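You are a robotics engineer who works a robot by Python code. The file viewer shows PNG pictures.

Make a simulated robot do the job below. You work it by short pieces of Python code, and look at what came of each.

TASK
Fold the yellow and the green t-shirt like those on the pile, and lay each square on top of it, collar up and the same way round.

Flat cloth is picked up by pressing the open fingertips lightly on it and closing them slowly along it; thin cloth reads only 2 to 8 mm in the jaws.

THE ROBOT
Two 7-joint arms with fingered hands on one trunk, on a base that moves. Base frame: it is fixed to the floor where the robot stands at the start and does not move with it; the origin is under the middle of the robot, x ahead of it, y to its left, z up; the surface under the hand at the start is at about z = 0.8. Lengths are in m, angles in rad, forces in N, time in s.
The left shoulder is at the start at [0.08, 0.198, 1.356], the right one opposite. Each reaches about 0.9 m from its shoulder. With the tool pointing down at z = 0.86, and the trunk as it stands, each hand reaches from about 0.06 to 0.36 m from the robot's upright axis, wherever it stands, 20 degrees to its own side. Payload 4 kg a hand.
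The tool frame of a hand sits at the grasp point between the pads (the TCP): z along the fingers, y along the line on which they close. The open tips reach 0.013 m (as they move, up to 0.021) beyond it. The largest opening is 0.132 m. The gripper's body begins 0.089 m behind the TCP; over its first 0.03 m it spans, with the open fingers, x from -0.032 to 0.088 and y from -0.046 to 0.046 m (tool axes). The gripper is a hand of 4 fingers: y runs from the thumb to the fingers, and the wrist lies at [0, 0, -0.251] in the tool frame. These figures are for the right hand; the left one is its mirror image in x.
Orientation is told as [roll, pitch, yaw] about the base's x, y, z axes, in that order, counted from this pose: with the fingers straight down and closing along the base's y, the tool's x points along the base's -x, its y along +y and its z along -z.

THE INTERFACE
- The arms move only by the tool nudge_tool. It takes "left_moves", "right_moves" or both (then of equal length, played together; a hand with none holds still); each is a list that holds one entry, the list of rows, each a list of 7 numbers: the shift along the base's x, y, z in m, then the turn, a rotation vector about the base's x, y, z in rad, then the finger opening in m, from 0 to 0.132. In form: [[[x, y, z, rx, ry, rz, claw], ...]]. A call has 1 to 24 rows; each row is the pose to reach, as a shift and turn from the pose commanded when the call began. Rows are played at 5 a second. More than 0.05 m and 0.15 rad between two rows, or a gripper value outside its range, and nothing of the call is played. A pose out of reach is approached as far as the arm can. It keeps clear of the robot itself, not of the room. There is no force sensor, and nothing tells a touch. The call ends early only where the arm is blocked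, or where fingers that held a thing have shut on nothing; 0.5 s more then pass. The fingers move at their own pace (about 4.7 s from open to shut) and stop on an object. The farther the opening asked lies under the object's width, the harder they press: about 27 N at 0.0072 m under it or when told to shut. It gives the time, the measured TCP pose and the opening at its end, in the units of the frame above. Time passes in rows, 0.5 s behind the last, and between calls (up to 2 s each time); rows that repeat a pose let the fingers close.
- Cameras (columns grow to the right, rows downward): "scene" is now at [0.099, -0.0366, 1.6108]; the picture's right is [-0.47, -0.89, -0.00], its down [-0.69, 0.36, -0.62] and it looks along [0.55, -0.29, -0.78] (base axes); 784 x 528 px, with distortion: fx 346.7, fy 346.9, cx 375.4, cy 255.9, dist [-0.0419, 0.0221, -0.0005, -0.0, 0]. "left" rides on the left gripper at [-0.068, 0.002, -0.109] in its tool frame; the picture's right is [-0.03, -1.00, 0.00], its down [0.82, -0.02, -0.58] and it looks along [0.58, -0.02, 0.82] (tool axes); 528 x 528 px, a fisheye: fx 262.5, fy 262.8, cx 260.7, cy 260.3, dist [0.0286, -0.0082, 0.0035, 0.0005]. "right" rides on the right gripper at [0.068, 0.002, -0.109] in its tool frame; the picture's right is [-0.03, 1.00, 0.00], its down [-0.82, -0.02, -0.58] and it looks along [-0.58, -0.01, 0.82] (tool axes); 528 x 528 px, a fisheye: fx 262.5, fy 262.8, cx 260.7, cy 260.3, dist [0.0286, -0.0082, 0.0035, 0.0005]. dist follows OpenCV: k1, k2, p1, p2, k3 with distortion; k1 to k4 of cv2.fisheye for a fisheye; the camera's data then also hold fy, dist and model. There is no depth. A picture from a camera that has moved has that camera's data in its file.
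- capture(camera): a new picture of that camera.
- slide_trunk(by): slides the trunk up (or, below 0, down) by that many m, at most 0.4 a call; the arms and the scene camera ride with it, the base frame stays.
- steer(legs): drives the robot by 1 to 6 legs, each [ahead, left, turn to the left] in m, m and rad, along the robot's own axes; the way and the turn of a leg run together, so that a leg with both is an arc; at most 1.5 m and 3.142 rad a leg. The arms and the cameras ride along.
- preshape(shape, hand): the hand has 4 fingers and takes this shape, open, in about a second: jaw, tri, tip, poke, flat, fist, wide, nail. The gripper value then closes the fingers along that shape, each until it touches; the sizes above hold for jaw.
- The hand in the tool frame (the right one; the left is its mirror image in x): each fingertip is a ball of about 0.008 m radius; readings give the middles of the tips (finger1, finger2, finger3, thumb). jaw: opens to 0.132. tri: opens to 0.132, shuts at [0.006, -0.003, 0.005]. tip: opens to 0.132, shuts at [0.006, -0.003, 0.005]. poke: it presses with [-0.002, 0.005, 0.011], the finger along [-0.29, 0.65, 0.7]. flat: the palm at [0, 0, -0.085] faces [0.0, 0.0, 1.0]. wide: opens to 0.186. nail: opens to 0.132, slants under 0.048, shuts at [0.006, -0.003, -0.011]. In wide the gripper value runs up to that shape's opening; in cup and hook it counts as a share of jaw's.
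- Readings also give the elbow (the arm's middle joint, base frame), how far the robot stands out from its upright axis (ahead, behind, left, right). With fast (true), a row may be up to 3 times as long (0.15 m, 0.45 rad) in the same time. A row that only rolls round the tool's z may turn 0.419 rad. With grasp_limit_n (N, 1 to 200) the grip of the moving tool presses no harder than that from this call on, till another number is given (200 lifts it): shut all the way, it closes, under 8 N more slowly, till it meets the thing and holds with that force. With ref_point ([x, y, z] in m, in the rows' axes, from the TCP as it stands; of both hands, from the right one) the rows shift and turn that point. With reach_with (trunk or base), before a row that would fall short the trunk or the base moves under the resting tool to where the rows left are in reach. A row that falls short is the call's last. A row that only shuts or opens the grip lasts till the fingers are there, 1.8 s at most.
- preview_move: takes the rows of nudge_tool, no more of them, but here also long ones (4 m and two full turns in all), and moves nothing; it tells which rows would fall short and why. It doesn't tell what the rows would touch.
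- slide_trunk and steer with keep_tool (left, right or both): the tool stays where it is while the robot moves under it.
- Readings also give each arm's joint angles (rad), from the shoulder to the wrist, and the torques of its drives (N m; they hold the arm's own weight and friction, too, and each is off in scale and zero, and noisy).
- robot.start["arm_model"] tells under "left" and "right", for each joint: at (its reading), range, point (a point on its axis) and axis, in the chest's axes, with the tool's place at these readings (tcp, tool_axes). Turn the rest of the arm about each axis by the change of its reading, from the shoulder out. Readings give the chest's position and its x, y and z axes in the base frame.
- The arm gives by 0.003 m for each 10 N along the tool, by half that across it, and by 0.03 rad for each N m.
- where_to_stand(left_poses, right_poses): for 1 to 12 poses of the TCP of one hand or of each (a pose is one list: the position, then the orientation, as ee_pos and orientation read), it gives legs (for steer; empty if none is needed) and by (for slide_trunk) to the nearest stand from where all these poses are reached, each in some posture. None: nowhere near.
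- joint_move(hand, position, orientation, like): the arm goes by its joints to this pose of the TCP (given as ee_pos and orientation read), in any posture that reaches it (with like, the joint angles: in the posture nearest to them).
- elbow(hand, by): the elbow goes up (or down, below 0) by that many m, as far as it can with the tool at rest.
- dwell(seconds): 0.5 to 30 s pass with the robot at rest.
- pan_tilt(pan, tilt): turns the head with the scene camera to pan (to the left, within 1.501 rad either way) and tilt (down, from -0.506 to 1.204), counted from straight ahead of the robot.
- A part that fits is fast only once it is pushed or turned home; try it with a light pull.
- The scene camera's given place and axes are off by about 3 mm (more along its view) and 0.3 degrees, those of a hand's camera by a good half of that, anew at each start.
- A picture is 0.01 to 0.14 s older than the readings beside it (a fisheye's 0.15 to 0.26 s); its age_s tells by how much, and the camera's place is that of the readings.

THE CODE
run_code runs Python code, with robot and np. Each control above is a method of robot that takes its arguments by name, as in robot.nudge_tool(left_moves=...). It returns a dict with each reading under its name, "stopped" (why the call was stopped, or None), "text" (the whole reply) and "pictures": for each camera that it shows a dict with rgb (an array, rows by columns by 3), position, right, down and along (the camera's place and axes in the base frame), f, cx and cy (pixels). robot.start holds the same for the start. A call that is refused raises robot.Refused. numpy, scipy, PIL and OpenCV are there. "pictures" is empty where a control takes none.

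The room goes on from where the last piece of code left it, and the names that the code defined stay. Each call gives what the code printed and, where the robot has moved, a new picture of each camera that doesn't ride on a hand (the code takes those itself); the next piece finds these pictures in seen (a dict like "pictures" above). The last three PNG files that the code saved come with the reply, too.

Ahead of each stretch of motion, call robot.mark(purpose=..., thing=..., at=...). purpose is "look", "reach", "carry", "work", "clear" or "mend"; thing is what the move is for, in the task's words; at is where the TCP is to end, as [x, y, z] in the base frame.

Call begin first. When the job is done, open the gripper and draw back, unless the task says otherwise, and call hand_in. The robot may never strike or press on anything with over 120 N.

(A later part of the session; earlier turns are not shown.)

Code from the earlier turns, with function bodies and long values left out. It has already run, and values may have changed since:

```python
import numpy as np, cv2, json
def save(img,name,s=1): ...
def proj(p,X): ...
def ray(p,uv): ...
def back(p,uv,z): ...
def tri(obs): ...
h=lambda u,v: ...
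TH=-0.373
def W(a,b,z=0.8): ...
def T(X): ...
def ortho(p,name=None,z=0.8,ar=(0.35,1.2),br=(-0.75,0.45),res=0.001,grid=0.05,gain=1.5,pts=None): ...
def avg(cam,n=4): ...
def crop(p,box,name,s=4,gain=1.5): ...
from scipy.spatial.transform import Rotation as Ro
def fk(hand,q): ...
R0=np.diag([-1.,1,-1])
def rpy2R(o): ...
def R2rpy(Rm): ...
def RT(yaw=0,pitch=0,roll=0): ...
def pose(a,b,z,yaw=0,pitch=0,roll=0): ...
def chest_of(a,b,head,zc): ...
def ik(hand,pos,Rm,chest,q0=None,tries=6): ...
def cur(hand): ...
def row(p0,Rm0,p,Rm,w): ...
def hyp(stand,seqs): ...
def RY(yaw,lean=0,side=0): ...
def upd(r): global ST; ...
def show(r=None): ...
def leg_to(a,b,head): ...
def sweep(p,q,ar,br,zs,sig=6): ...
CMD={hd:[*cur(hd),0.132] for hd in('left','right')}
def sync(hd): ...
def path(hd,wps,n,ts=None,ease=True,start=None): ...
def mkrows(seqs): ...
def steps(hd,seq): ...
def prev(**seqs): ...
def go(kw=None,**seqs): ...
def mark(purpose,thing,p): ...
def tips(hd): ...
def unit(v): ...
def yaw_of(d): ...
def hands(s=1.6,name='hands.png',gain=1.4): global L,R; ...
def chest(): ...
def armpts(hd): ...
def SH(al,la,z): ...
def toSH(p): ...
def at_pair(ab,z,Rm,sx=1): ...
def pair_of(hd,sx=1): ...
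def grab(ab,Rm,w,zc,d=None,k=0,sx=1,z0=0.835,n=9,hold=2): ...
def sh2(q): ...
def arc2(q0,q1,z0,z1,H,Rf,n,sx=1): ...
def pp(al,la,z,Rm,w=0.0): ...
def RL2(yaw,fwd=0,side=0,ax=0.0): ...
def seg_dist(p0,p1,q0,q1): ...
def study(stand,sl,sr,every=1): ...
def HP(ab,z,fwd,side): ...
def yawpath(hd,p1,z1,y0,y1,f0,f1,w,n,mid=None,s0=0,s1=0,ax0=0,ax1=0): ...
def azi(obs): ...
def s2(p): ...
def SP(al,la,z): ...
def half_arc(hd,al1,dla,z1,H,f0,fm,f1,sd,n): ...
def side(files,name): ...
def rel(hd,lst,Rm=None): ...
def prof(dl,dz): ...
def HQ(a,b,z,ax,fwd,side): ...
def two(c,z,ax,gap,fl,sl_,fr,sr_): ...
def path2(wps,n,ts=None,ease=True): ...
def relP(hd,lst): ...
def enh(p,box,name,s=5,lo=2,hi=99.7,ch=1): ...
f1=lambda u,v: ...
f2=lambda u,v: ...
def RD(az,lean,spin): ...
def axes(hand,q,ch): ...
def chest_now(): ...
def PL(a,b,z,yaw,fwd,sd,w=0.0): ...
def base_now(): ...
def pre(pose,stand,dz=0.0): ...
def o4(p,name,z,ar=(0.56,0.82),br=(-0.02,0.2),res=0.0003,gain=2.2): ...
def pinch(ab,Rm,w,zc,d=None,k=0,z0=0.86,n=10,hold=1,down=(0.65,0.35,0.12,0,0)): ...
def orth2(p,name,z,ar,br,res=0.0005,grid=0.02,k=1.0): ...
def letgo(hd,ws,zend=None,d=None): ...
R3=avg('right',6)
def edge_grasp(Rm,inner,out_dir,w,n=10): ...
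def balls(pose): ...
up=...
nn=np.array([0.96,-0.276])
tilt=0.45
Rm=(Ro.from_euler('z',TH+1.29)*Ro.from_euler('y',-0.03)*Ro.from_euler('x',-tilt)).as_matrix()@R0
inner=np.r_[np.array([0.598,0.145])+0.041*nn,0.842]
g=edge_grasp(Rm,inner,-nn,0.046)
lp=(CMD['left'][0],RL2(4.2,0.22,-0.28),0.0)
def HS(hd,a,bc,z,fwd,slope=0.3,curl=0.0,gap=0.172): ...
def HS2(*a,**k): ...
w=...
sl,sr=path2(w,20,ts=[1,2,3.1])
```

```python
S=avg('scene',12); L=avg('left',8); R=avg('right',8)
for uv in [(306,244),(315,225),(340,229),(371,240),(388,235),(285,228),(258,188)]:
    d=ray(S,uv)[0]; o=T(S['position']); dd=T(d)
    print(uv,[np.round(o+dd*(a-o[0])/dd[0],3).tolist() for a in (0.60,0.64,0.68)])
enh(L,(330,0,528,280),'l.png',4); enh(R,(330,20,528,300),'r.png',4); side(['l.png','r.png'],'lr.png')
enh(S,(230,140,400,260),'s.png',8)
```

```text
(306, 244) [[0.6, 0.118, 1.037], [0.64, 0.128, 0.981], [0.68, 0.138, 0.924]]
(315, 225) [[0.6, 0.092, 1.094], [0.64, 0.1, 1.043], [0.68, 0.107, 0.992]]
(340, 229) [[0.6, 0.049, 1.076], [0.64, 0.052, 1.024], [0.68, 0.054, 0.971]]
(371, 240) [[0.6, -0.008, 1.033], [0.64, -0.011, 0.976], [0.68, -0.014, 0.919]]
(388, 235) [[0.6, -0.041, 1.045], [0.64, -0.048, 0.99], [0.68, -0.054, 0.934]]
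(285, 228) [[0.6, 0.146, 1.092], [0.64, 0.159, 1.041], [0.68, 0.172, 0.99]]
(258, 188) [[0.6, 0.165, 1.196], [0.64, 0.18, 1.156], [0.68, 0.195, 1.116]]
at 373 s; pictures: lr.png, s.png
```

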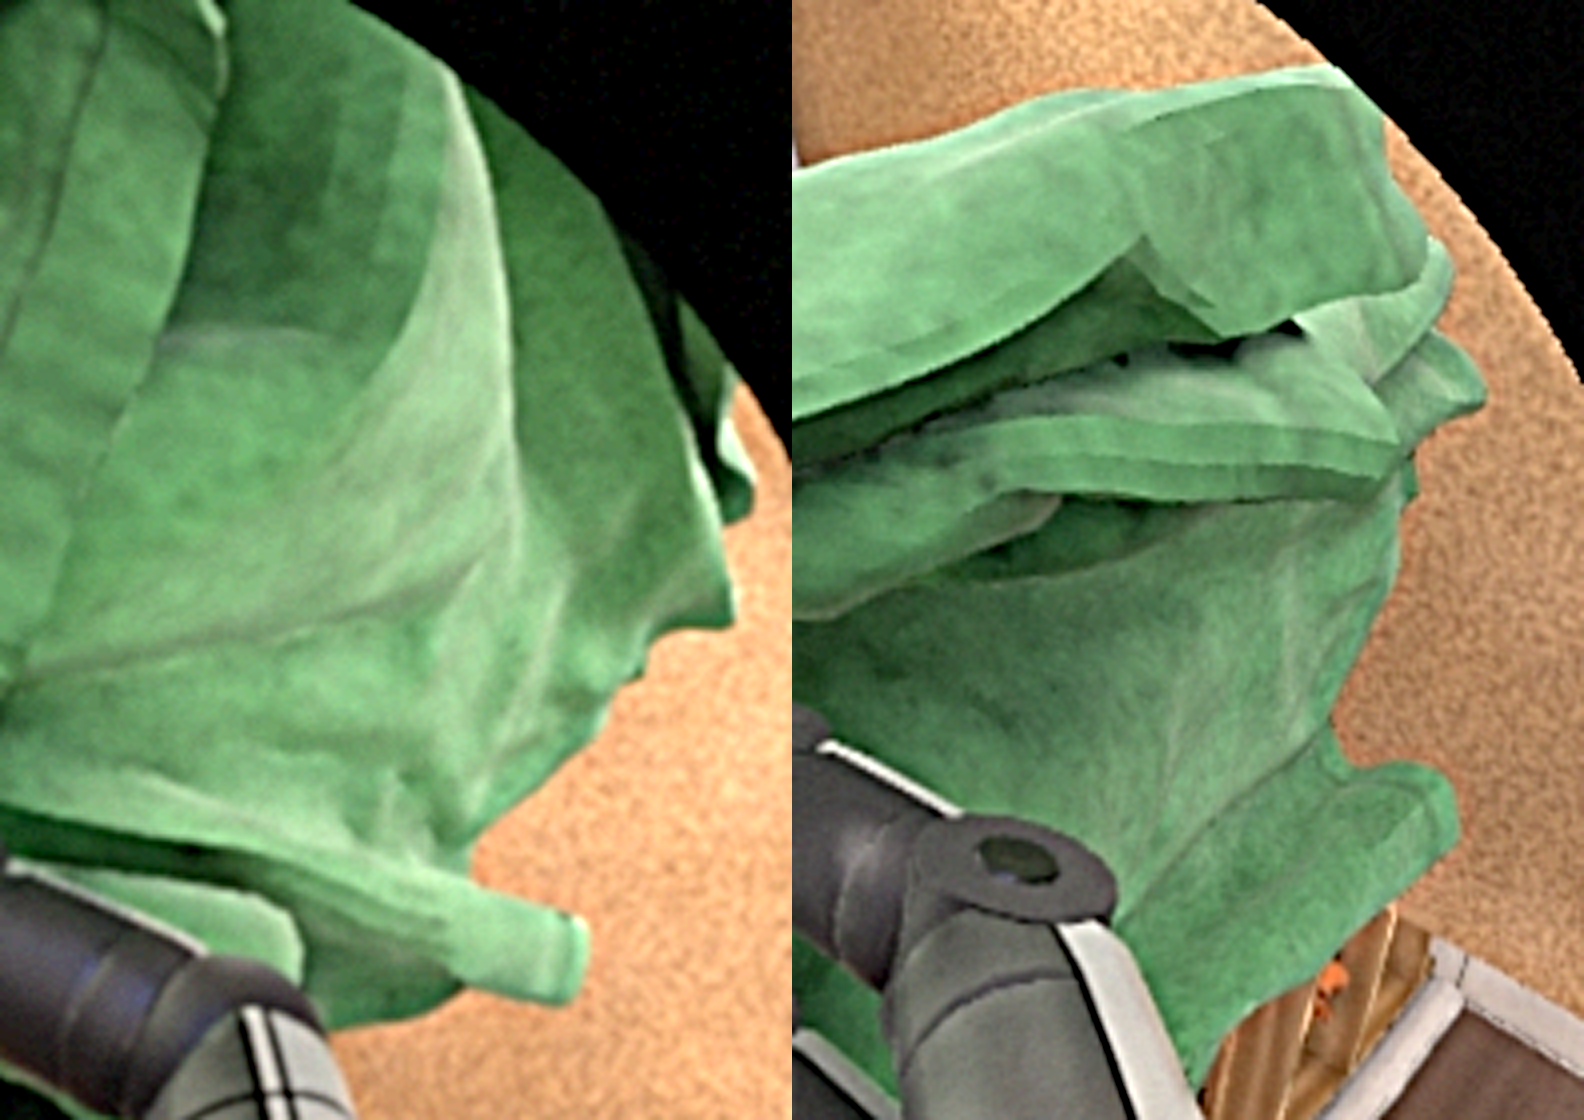

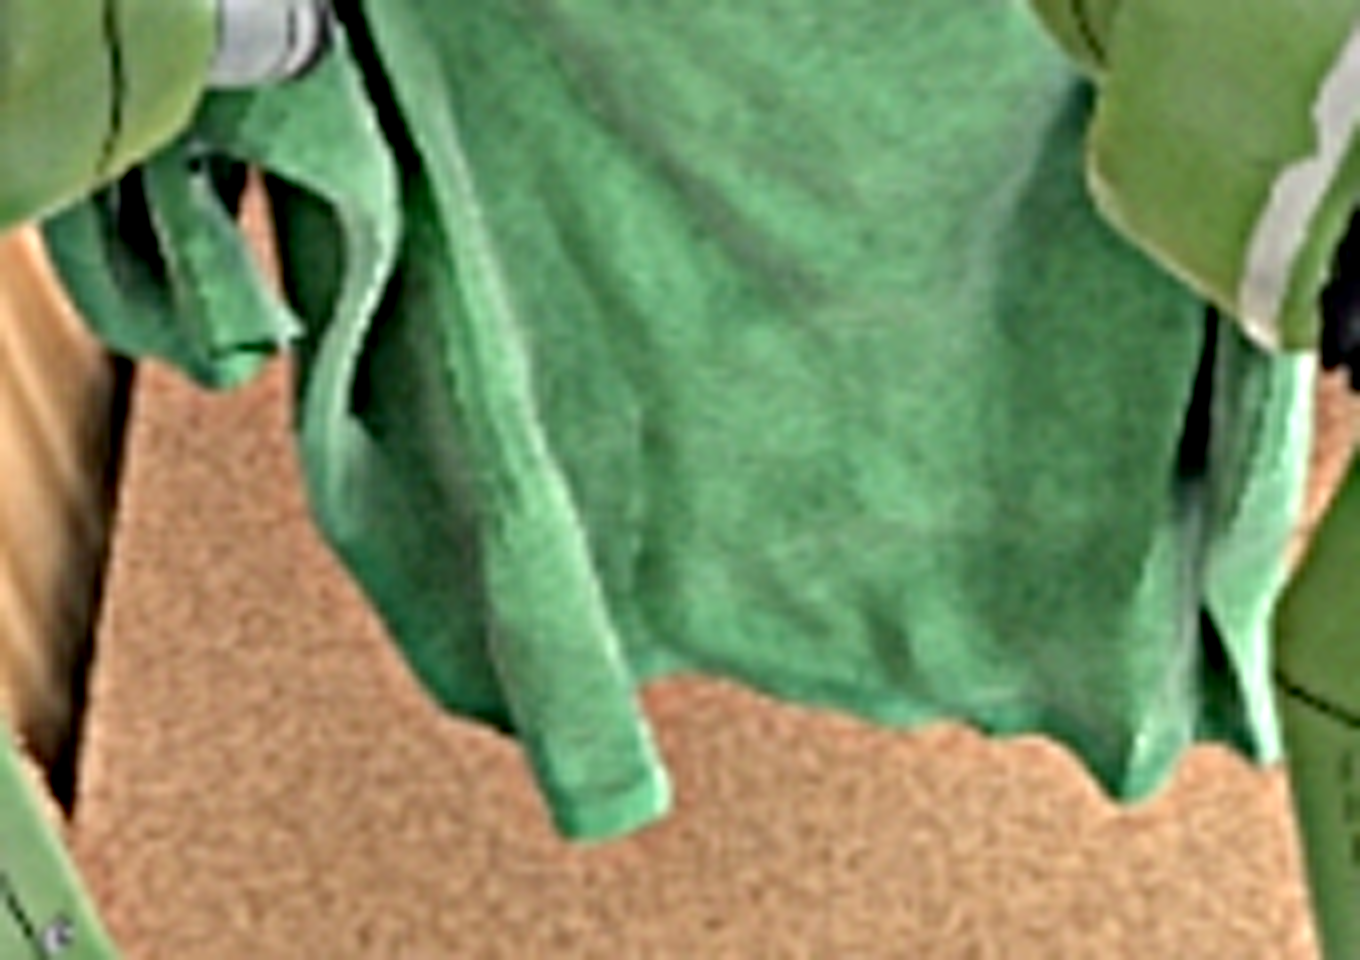

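```python
for nm,obs in {'tab L':[(S,(230+580/8,140+835/8)),(L,(330+572/4,1000/4)),(R,(330+(1455-792)/4,20+835/4))],
 'tab R':[(S,(230+668/8,140+805/8)),(L,(330+585/4,925/4)),(R,(330+(1440-792)/4,20+772/4))],
 'right pleat':[(S,(230+1130/8,140+800/8)),(L,(330+732/4,625/4))],
 'right corner':[(S,(230+1270/8,140+765/8)),(L,(330+750/4,505/4))],
 'notch':[(S,(230+670/8,140+675/8)),(L,(330+478/4,838/4)),(R,(330+(1335-792)/4,20+725/4))]}.items():
    X,e=tri(obs); print(nm,np.round(T(X),3),np.round(e,1).tolist())
```

```text
tab L [0.61 0.13 1.02] [[-1.0, 0.7], [0.9, -1.8], [-0.8, 0.3]]
tab R [0.619 0.108 1.02 ] [[-1.2, 0.0], [0.7, -1.2], [0.1, -0.4]]
right pleat [ 0.629 -0.009  0.99 ] [[-0.9, 0.6], [-0.1, -1.7]]
right corner [ 0.638 -0.05   0.991] [[0.1, -0.1], [0.0, 0.3]]
notch [0.663 0.107 1.019] [[-0.6, -0.9], [2.1, 1.9], [-1.2, -1.5]]
at 373 s; pictures: none, as the robot has not moved
```

```python
P0=robot.start['pictures']['scene']
orth2(P0,'o.png',0.81,(0.42,1.15),(-0.68,0.38),0.001,grid=0.05,k=0.5)
enh(R3,(330,0,528,140),'r3.png',5)
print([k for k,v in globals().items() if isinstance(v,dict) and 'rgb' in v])
```

```text
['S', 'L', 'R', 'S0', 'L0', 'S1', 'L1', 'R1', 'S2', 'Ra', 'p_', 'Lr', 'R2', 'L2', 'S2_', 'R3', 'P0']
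at 373 s; pictures: o.png, r3.png
```

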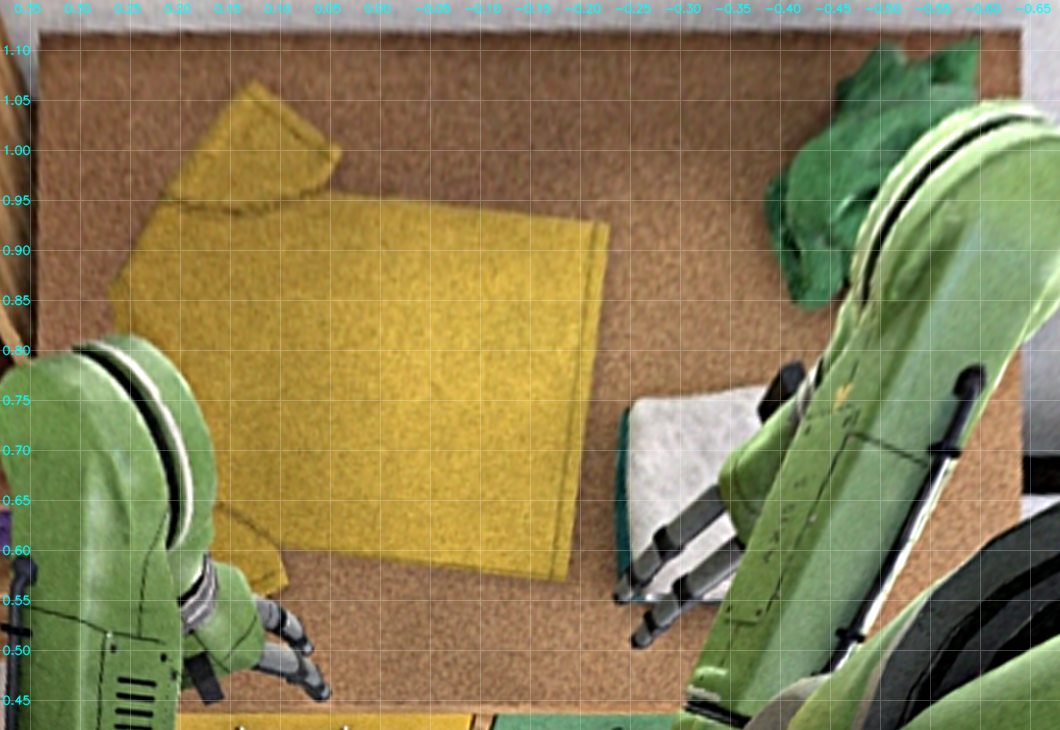

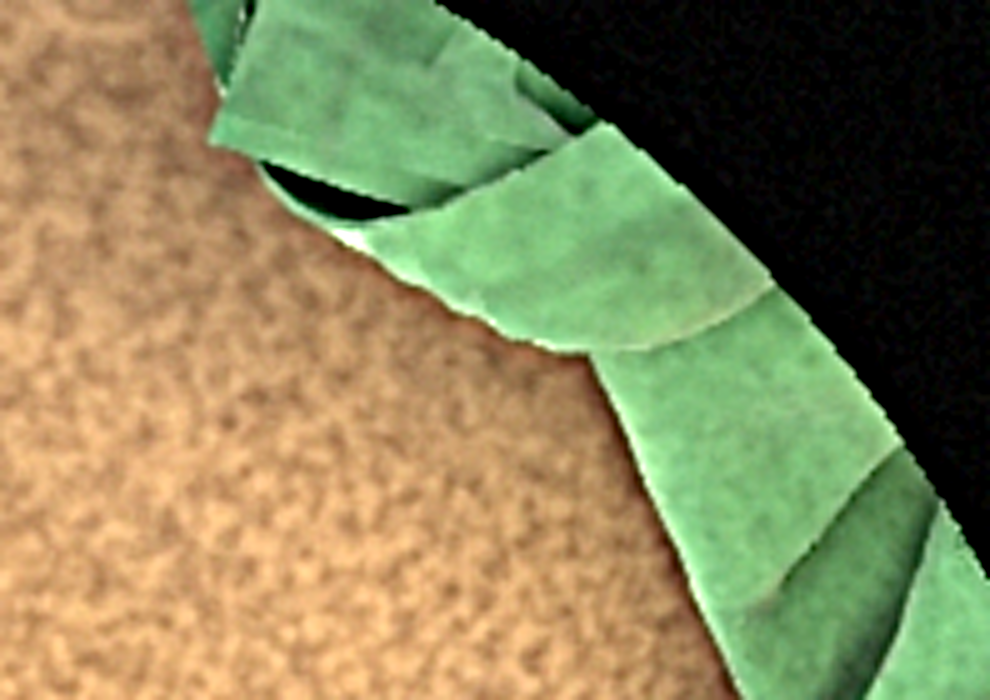

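```python
def sh(da,dz): return HS2(0.60+da,0.07,1.29+dz,1.1,0.3,0.08,gap=0.168)
seq=[sh(0.03,0.04),sh(0.03,0.04),sh(-0.02,-0.09),sh(-0.02,-0.09),sh(0.03,0.04),sh(0.03,0.04),sh(-0.02,-0.09),sh(-0.02,-0.09),sh(0.02,0.03),sh(0.02,0.03),sh(0.02,0.025)]
sl=[x[0] for x in seq]; sr=[x[1] for x in seq]
if prev(left=sl,right=sr):
    mark('work','green t-shirt',sr[-1][0]); ok=go(kw={'fast':True},left=sl,right=sr); show()
    S=avg('scene',8); enh(S,(200,40,460,340),'s.png',4); hands()
```

```text
{'left': (np.float64(0.139), 0.0), 'right': (np.float64(0.139), 0.0)} every row is in reach
t=376.2 stop=None base a,b,head=[ 0.108  0.024 -0.001] chest z=1.345
 left tcp=[0.6185 0.1538 1.3164] rpy=[ 1.098 -0.3   -1.488] w=0.0120 elbow=[0.322 0.188 1.128]
   q=[-0.271, -0.141, 1.201, 1.958, 2.011, 2.44, 2.564] tau=[1.17, 9.5, 11.15, 1.83, 0.1, -0.76, 0.05]
 right tcp=[ 0.6189 -0.0149  1.3165] rpy=[-1.098 -0.3    1.492] w=0.0131 elbow=[ 0.298 -0.095  1.141]
   q=[-0.592, -0.197, 1.323, 1.754, 1.857, 2.244, -0.337] tau=[1.03, 12.64, 8.1, 1.65, 0.03, -0.74, 0.02]
at 380 s; pictures: scene, s.png, hands.png
```

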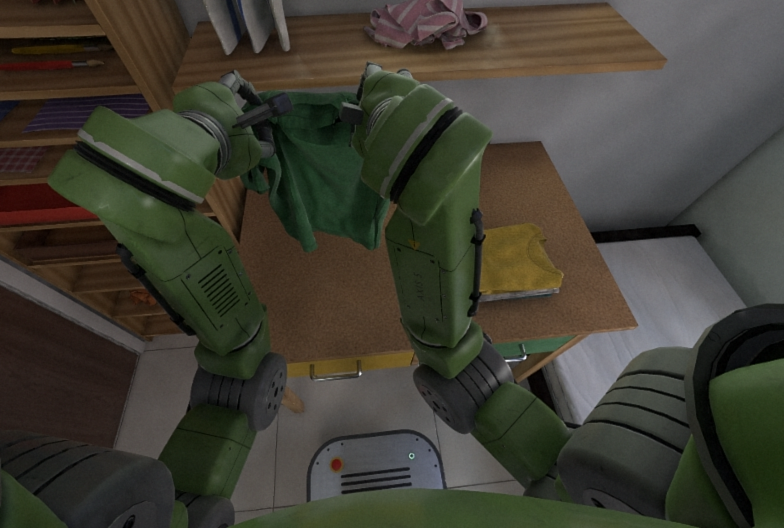

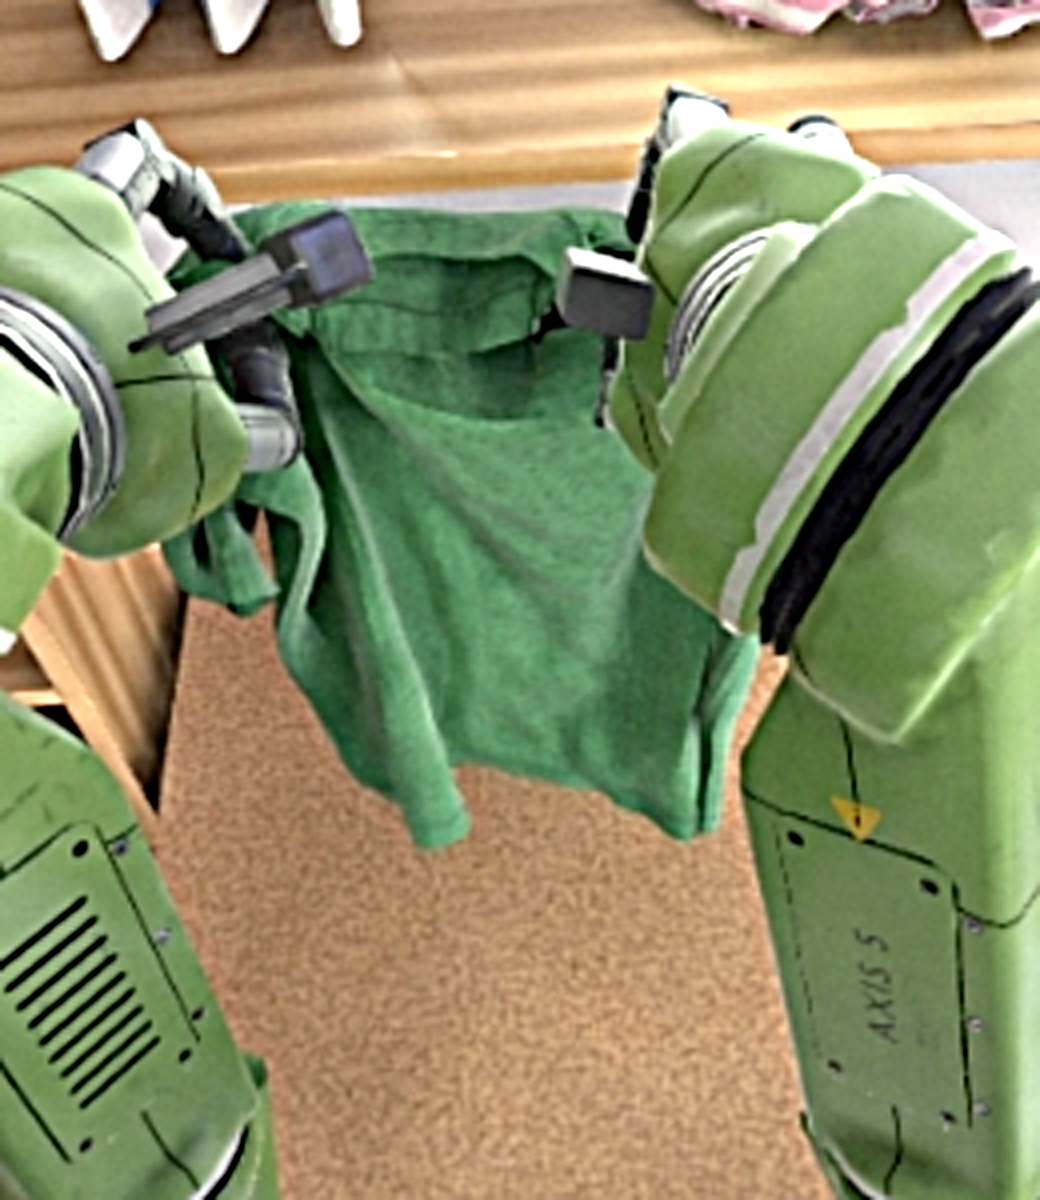

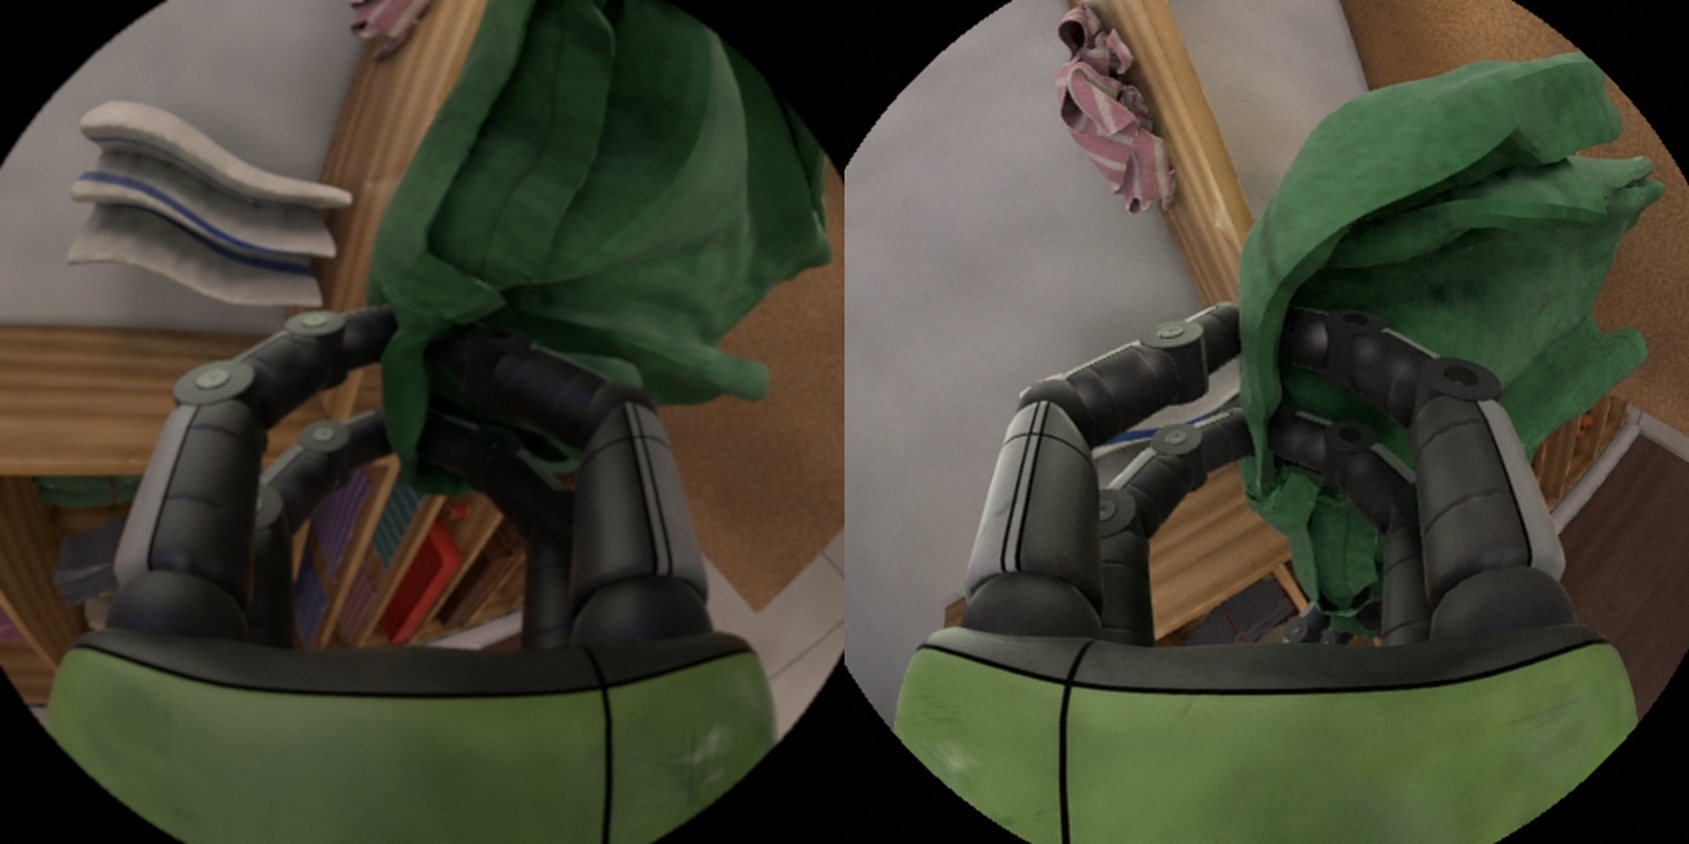

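```python
w=[HS2(0.72,0.06,1.23,0.95,0.3,0.05),HS2(0.79,0.06,1.125,0.75,0.28,0.0),HS2(0.72,0.06,1.06,0.55,0.25,-0.05),HS2(0.60,0.06,0.97,0.3,0.2,-0.15),HS2(0.52,0.06,0.875,0.05,0.15,-0.25)]
sl,sr=path2(w,24,ts=[1.3,2.6,3.6,5.0,6.3])
study((0.108,0.024,0,1.345),sl,sr,4)
if prev(left=sl,right=sr):
    mark('carry','green t-shirt',sr[-1][0]); ok=go(left=sl,right=sr); show()
    S=avg('scene',8); enh(S,(230,170,430,370),'s.png',5); hands()
```

```text
0 l e=0.000 wrist=[0.41 0.17 1.42] q=[-0.2 -0.1  1.1  2.   2.1  2.4  2.6] | r e=0.000 wrist=[ 0.41 -0.03  1.42] q=[-0.6 -0.2  1.3  1.7  1.9  2.2 -0.3] gap 0.176
4 l e=0.000 wrist=[0.49 0.18 1.38] q=[-0.2  0.   0.9  1.8  2.3  2.2  2.7] | r e=0.000 wrist=[ 0.49 -0.05  1.38] q=[-0.4 -0.   1.1  1.6  2.2  2.1 -0.2] gap 0.183
8 l e=0.000 wrist=[0.59 0.19 1.32] q=[-0.1  0.2  0.7  1.6  2.6  2.   2.8] | r e=0.000 wrist=[ 0.59 -0.07  1.32] q=[-0.2  0.2  0.9  1.4  2.5  1.9 -0.2] gap 0.190
12 l e=0.000 wrist=[0.6  0.2  1.27] q=[-0.   0.1  0.7  1.5  2.6  2.2  2.6] | r e=0.000 wrist=[ 0.6  -0.08  1.27] q=[-0.2  0.   0.9  1.4  2.6  2.  -0.4] gap 0.195
16 l e=0.000 wrist=[0.54 0.21 1.22] q=[-0.  -0.2  0.8  1.6  2.5  2.4  2.3] | r e=0.000 wrist=[ 0.54 -0.09  1.22] q=[-0.2 -0.3  1.   1.5  2.5  2.2 -0.6] gap 0.196
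20 l e=0.000 wrist=[0.52 0.19 1.16] q=[-0.1 -0.4  0.8  1.6  2.4  2.4  2.2] | r e=0.000 wrist=[ 0.52 -0.07  1.16] q=[-0.3 -0.4  1.   1.4  2.5  2.3 -0.7] gap 0.191
{'left': (np.float64(0.037), 0.074), 'right': (np.float64(0.037), 0.074)} every row is in reach
t=384.9 stop=None base a,b,head=[ 0.108  0.024 -0.001] chest z=1.344
 left tcp=[0.5199 0.146  0.8753] rpy=[ 0.051 -0.155 -1.821] w=0.0114 elbow=[0.223 0.221 1.038]
   q=[-0.12, -0.323, 0.663, 1.632, 2.318, 2.513, 2.082] tau=[0.55, 8.23, 12.07, 5.91, 0.32, 0.05, 0.02]
 right tcp=[ 0.519  -0.0266  0.8751] rpy=[-0.056 -0.15   1.82 ] w=0.0125 elbow=[ 0.227 -0.157  1.06 ]
   q=[-0.304, -0.429, 0.92, 1.408, 2.443, 2.311, -0.744] tau=[0.1, 10.09, 8.53, 5.0, 0.34, 0.14, 0.05]
at 386 s; pictures: scene, s.png, hands.png
```

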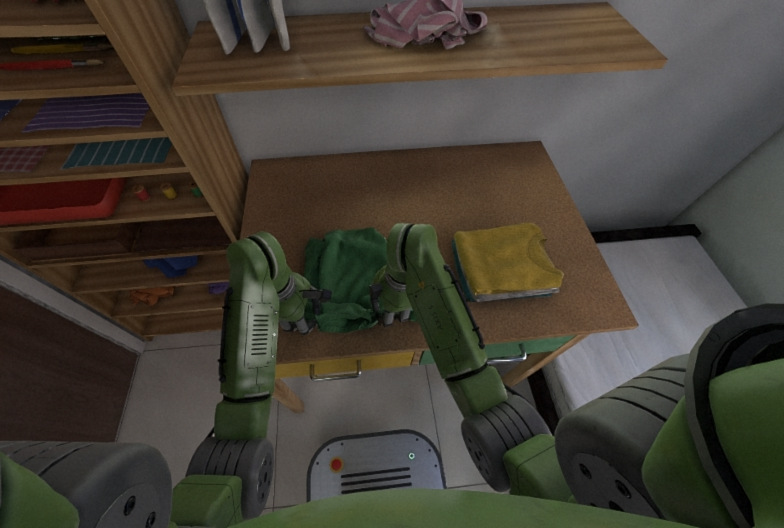

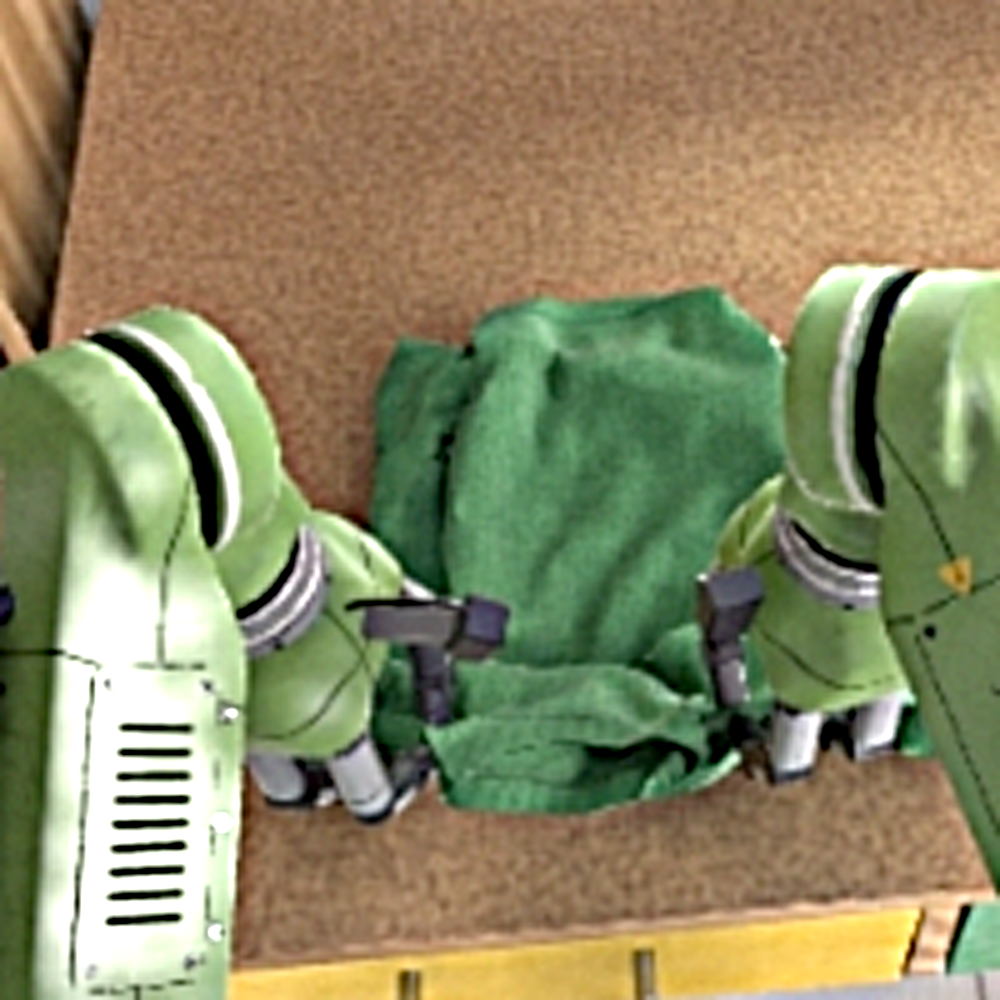

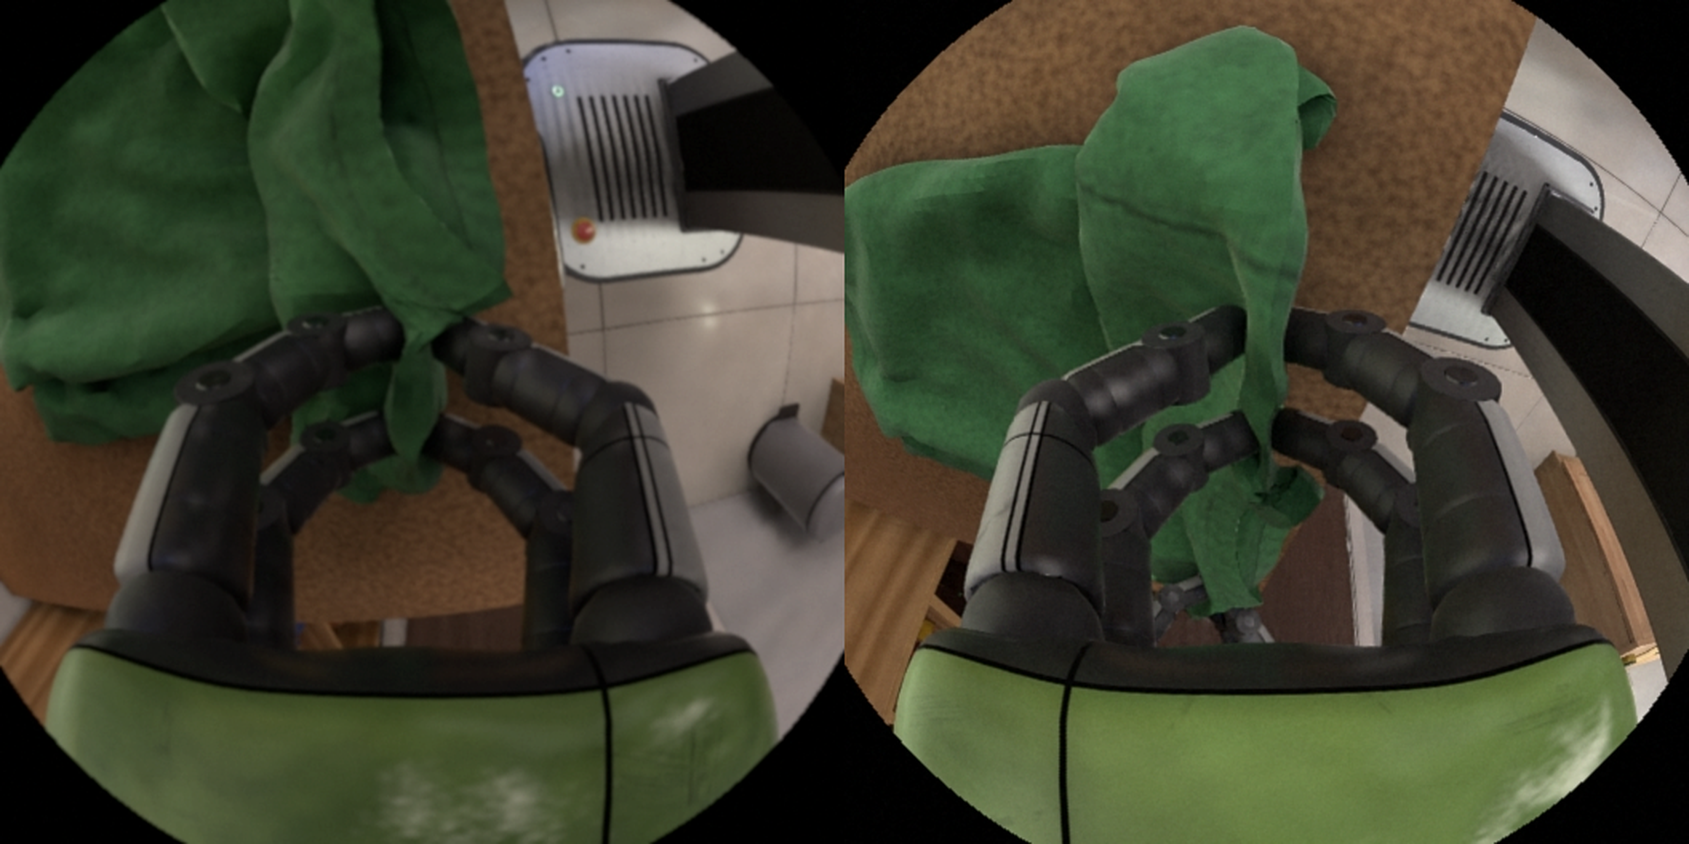

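```python
S=avg('scene',20); L=avg('left',8); R=avg('right',8)
ar_,br_=(0.44,0.9),(-0.2,0.26)
orth2(S,'o.png',0.81,ar_,br_,0.0004,k=1.2)
orth2(L,'a1.png',0.812,ar_,br_,0.0005); orth2(R,'b1.png',0.812,ar_,br_,0.0005); side(['a1.png','b1.png'],'three.png')
```

```text
at 386 s; pictures: o.png, three.png
```

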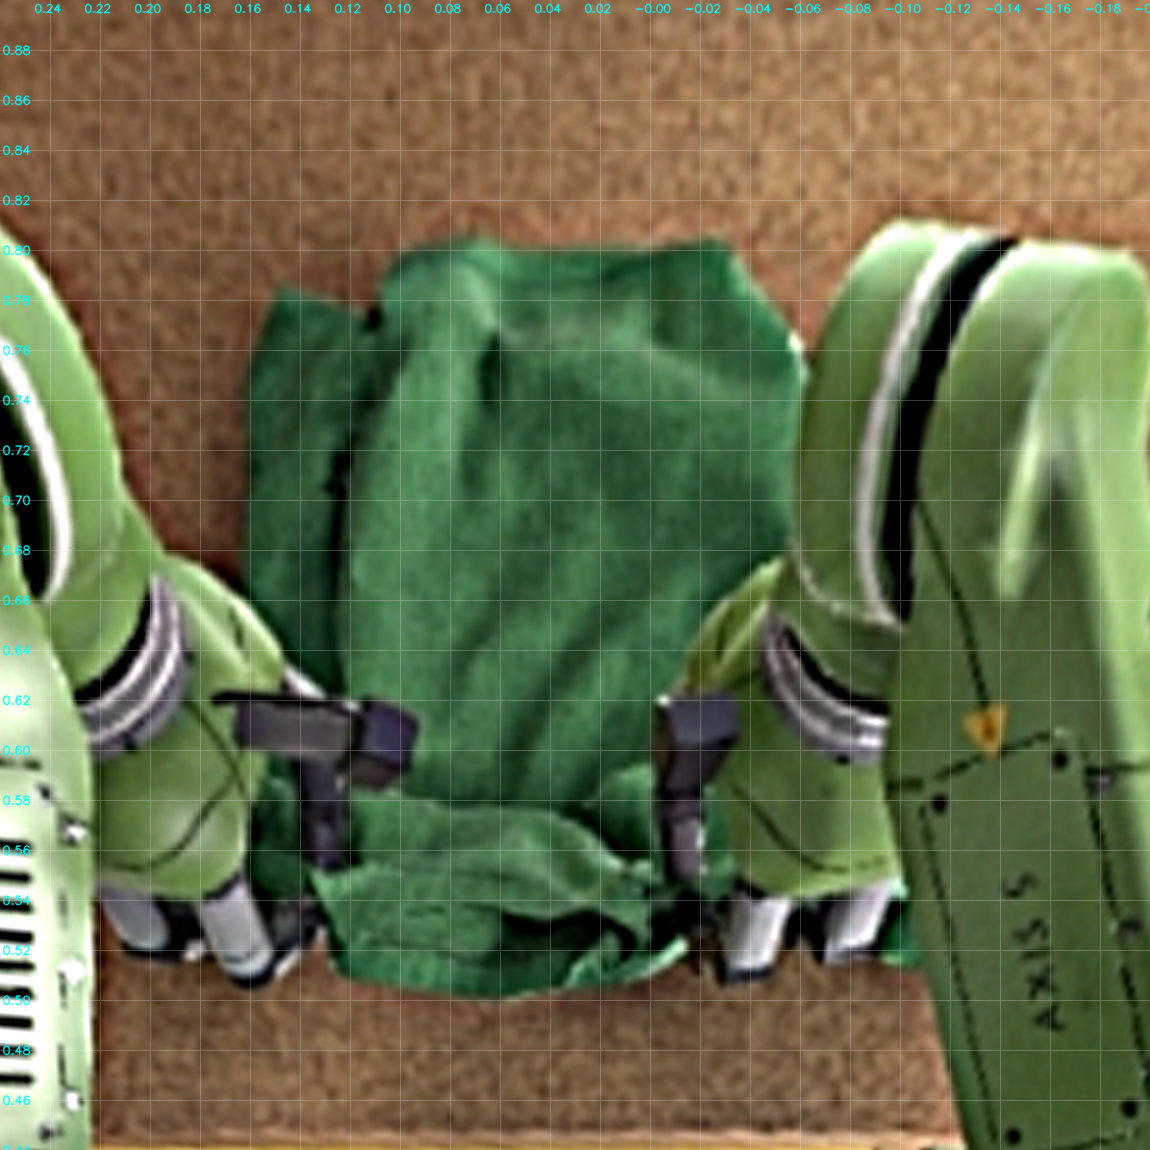

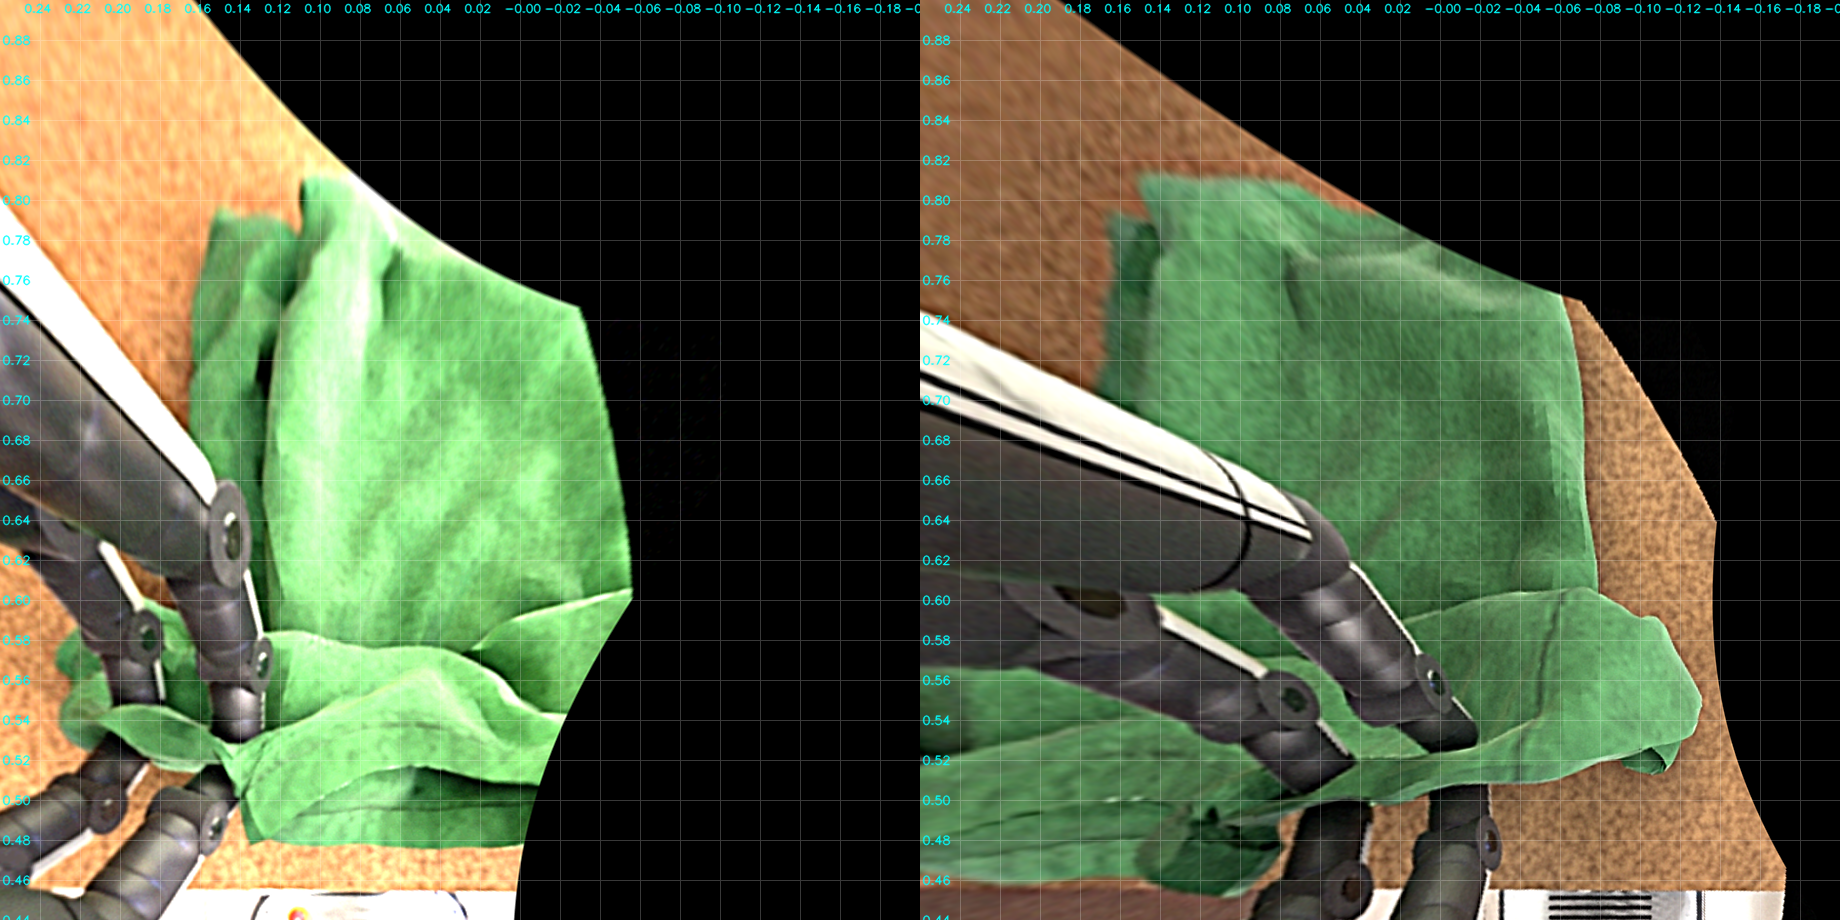

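```python
w=[HS2(0.55,0.065,1.03,0.45,0.25,-0.1),HS2(0.565,0.07,1.165,0.8,0.3,0.05),HS2(0.62,0.07,1.12,0.75,0.28,0.05),HS2(0.69,0.07,1.03,0.6,0.22,0.05),HS2(0.755,0.07,0.945,0.45,0.18,0.05)]
sl,sr=path2(w,24,ts=[1.6,3.1,3.9,5.0,6.1])
print(np.round([T(x[0]) for x in sl],3)[::2])
study((0.108,0.024,0,1.345),sl,sr,4); prev(left=sl,right=sr)
w2=[HS2(0.895,0.03,0.945,0.45,0.18,0.05),HS2(0.92,0.03,0.88,0.4,0.16,0.05),HS2(0.93,0.03,0.83,0.33,0.12,0.05)]
study((0.25,-0.02,0,1.345),[x[0] for x in w2],[x[1] for x in w2])
study((0.27,-0.02,0,1.345),[x[0] for x in w2],[x[1] for x in w2])
```

```text
[[0.523 0.146 0.889]
 [0.531 0.148 0.924]
 [0.54  0.149 0.968]
 [0.548 0.151 1.019]
 [0.555 0.153 1.084]
 [0.56  0.155 1.15 ]
 [0.578 0.156 1.157]
 [0.628 0.156 1.112]
 [0.666 0.156 1.063]
 [0.699 0.156 1.018]
 [0.726 0.156 0.983]
 [0.747 0.156 0.956]]
0 l e=0.000 wrist=[0.51 0.19 1.14] q=[-0.1 -0.3  0.7  1.7  2.3  2.5  2.1] | r e=0.000 wrist=[ 0.51 -0.07  1.14] q=[-0.3 -0.4  0.9  1.4  2.4  2.3 -0.7] gap 0.189
4 l e=0.000 wrist=[0.48 0.21 1.2 ] q=[-0.1 -0.4  0.8  1.9  2.4  2.5  2.2] | r e=0.000 wrist=[ 0.48 -0.08  1.2 ] q=[-0.3 -0.5  1.   1.7  2.4  2.3 -0.6] gap 0.195
8 l e=0.000 wrist=[0.42 0.21 1.29] q=[-0.  -0.4  0.9  2.1  2.3  2.6  2.3] | r e=0.000 wrist=[ 0.42 -0.08  1.29] q=[-0.4 -0.5  1.1  1.9  2.3  2.3 -0.4] gap 0.196
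12 l e=0.000 wrist=[0.4  0.2  1.33] q=[-0.1 -0.3  0.8  2.2  2.2  2.5  2.5] | r e=0.000 wrist=[ 0.4  -0.06  1.33] q=[-0.5 -0.5  1.1  2.   2.1  2.2 -0.3] gap 0.189
16 l e=0.000 wrist=[0.51 0.2  1.26] q=[-0.1 -0.1  0.6  1.9  2.5  2.2  2.7] | r e=0.000 wrist=[ 0.51 -0.06  1.26] q=[-0.3 -0.2  0.9  1.6  2.4  2.  -0.2] gap 0.188
20 l e=0.000 wrist=[0.6  0.19 1.2 ] q=[-0.1  0.1  0.4  1.6  2.6  2.   2.7] | r e=0.000 wrist=[ 0.6  -0.05  1.2 ] q=[-0.3  0.   0.7  1.3  2.6  1.9 -0.2] gap 0.187
{'left': (np.float64(0.037), 0.091), 'right': (np.float64(0.037), 0.091)} every row is in reach
0 l e=0.000 wrist=[0.78 0.15 1.17] q=[-0.1  0.2  0.4  1.4  2.7  1.9  2.7] | r e=0.000 wrist=[ 0.78 -0.09  1.17] q=[-0.3  0.2  0.6  1.1  2.6  1.8 -0.2] gap 0.186
1 l e=0.000 wrist=[0.82 0.15 1.11] q=[-0.1  0.3  0.3  1.1  2.7  1.7  2.8] | r e=0.000 wrist=[ 0.82 -0.09  1.11] q=[-0.3  0.3  0.5  0.9  2.7  1.5 -0.1] gap 0.185
2 l e=0.000 wrist=[0.85 0.14 1.07] q=[-0.1  0.5  0.2  0.9  2.8  1.5  2.8] | r e=0.000 wrist=[ 0.85 -0.08  1.07] q=[-0.3  0.5  0.3  0.7  2.8  1.4 -0.1] gap 0.182
0 l e=0.000 wrist=[0.78 0.15 1.17] q=[-0.1  0.1  0.5  1.4  2.6  1.9  2.7] | r e=0.000 wrist=[ 0.78 -0.09  1.17] q=[-0.3  0.1  0.7  1.2  2.6  1.8 -0.2] gap 0.186
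1 l e=0.000 wrist=[0.82 0.15 1.11] q=[-0.1  0.3  0.3  1.2  2.7  1.7  2.8] | r e=0.000 wrist=[ 0.82 -0.09  1.11] q=[-0.3  0.2  0.5  1.   2.7  1.6 -0.1] gap 0.185
2 l e=0.000 wrist=[0.85 0.14 1.07] q=[-0.1  0.4  0.2  1.   2.8  1.6  2.8] | r e=0.000 wrist=[ 0.85 -0.08  1.07] q=[-0.3  0.4  0.4  0.8  2.7  1.5 -0.1] gap 0.182
at 386 s; pictures: scene
```

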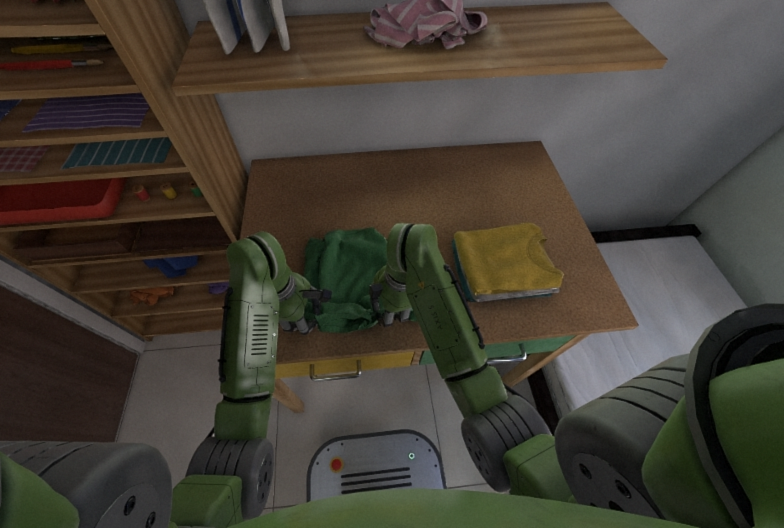

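```python
w=[HS2(0.55,0.065,1.04,0.48,0.25,-0.1),HS2(0.565,0.07,1.19,0.85,0.3,0.0,gap=0.176)]
sl,sr=path2(w,13,ts=[1,2])
if prev(left=sl,right=sr):
    mark('carry','green t-shirt',sr[-1][0]); ok=go(left=sl,right=sr); show()
    S=avg('scene',12); enh(S,(230,150,430,350),'s.png',5); hands()
```

```text
{'left': (np.float64(0.031), 0.096), 'right': (np.float64(0.031), 0.096)} every row is in reach
t=389.2 stop=None base a,b,head=[ 0.108  0.024 -0.001] chest z=1.344
 left tcp=[0.5647 0.1578 1.1907] rpy=[ 0.848 -0.302 -1.575] w=0.0113 elbow=[0.256 0.218 1.067]
   q=[-0.096, -0.326, 0.923, 2.262, 2.217, 2.601, 2.419] tau=[1.08, 6.79, 10.21, 3.06, 0.21, -0.42, -0.01]
 right tcp=[ 0.564  -0.0184  1.1906] rpy=[-0.85  -0.297  1.569] w=0.0120 elbow=[ 0.226 -0.149  1.093]
   q=[-0.501, -0.555, 1.229, 2.005, 2.124, 2.262, -0.312] tau=[1.36, 7.92, 7.02, 3.07, 0.05, -0.59, 0.0]
at 390 s; pictures: scene, s.png, hands.png
```

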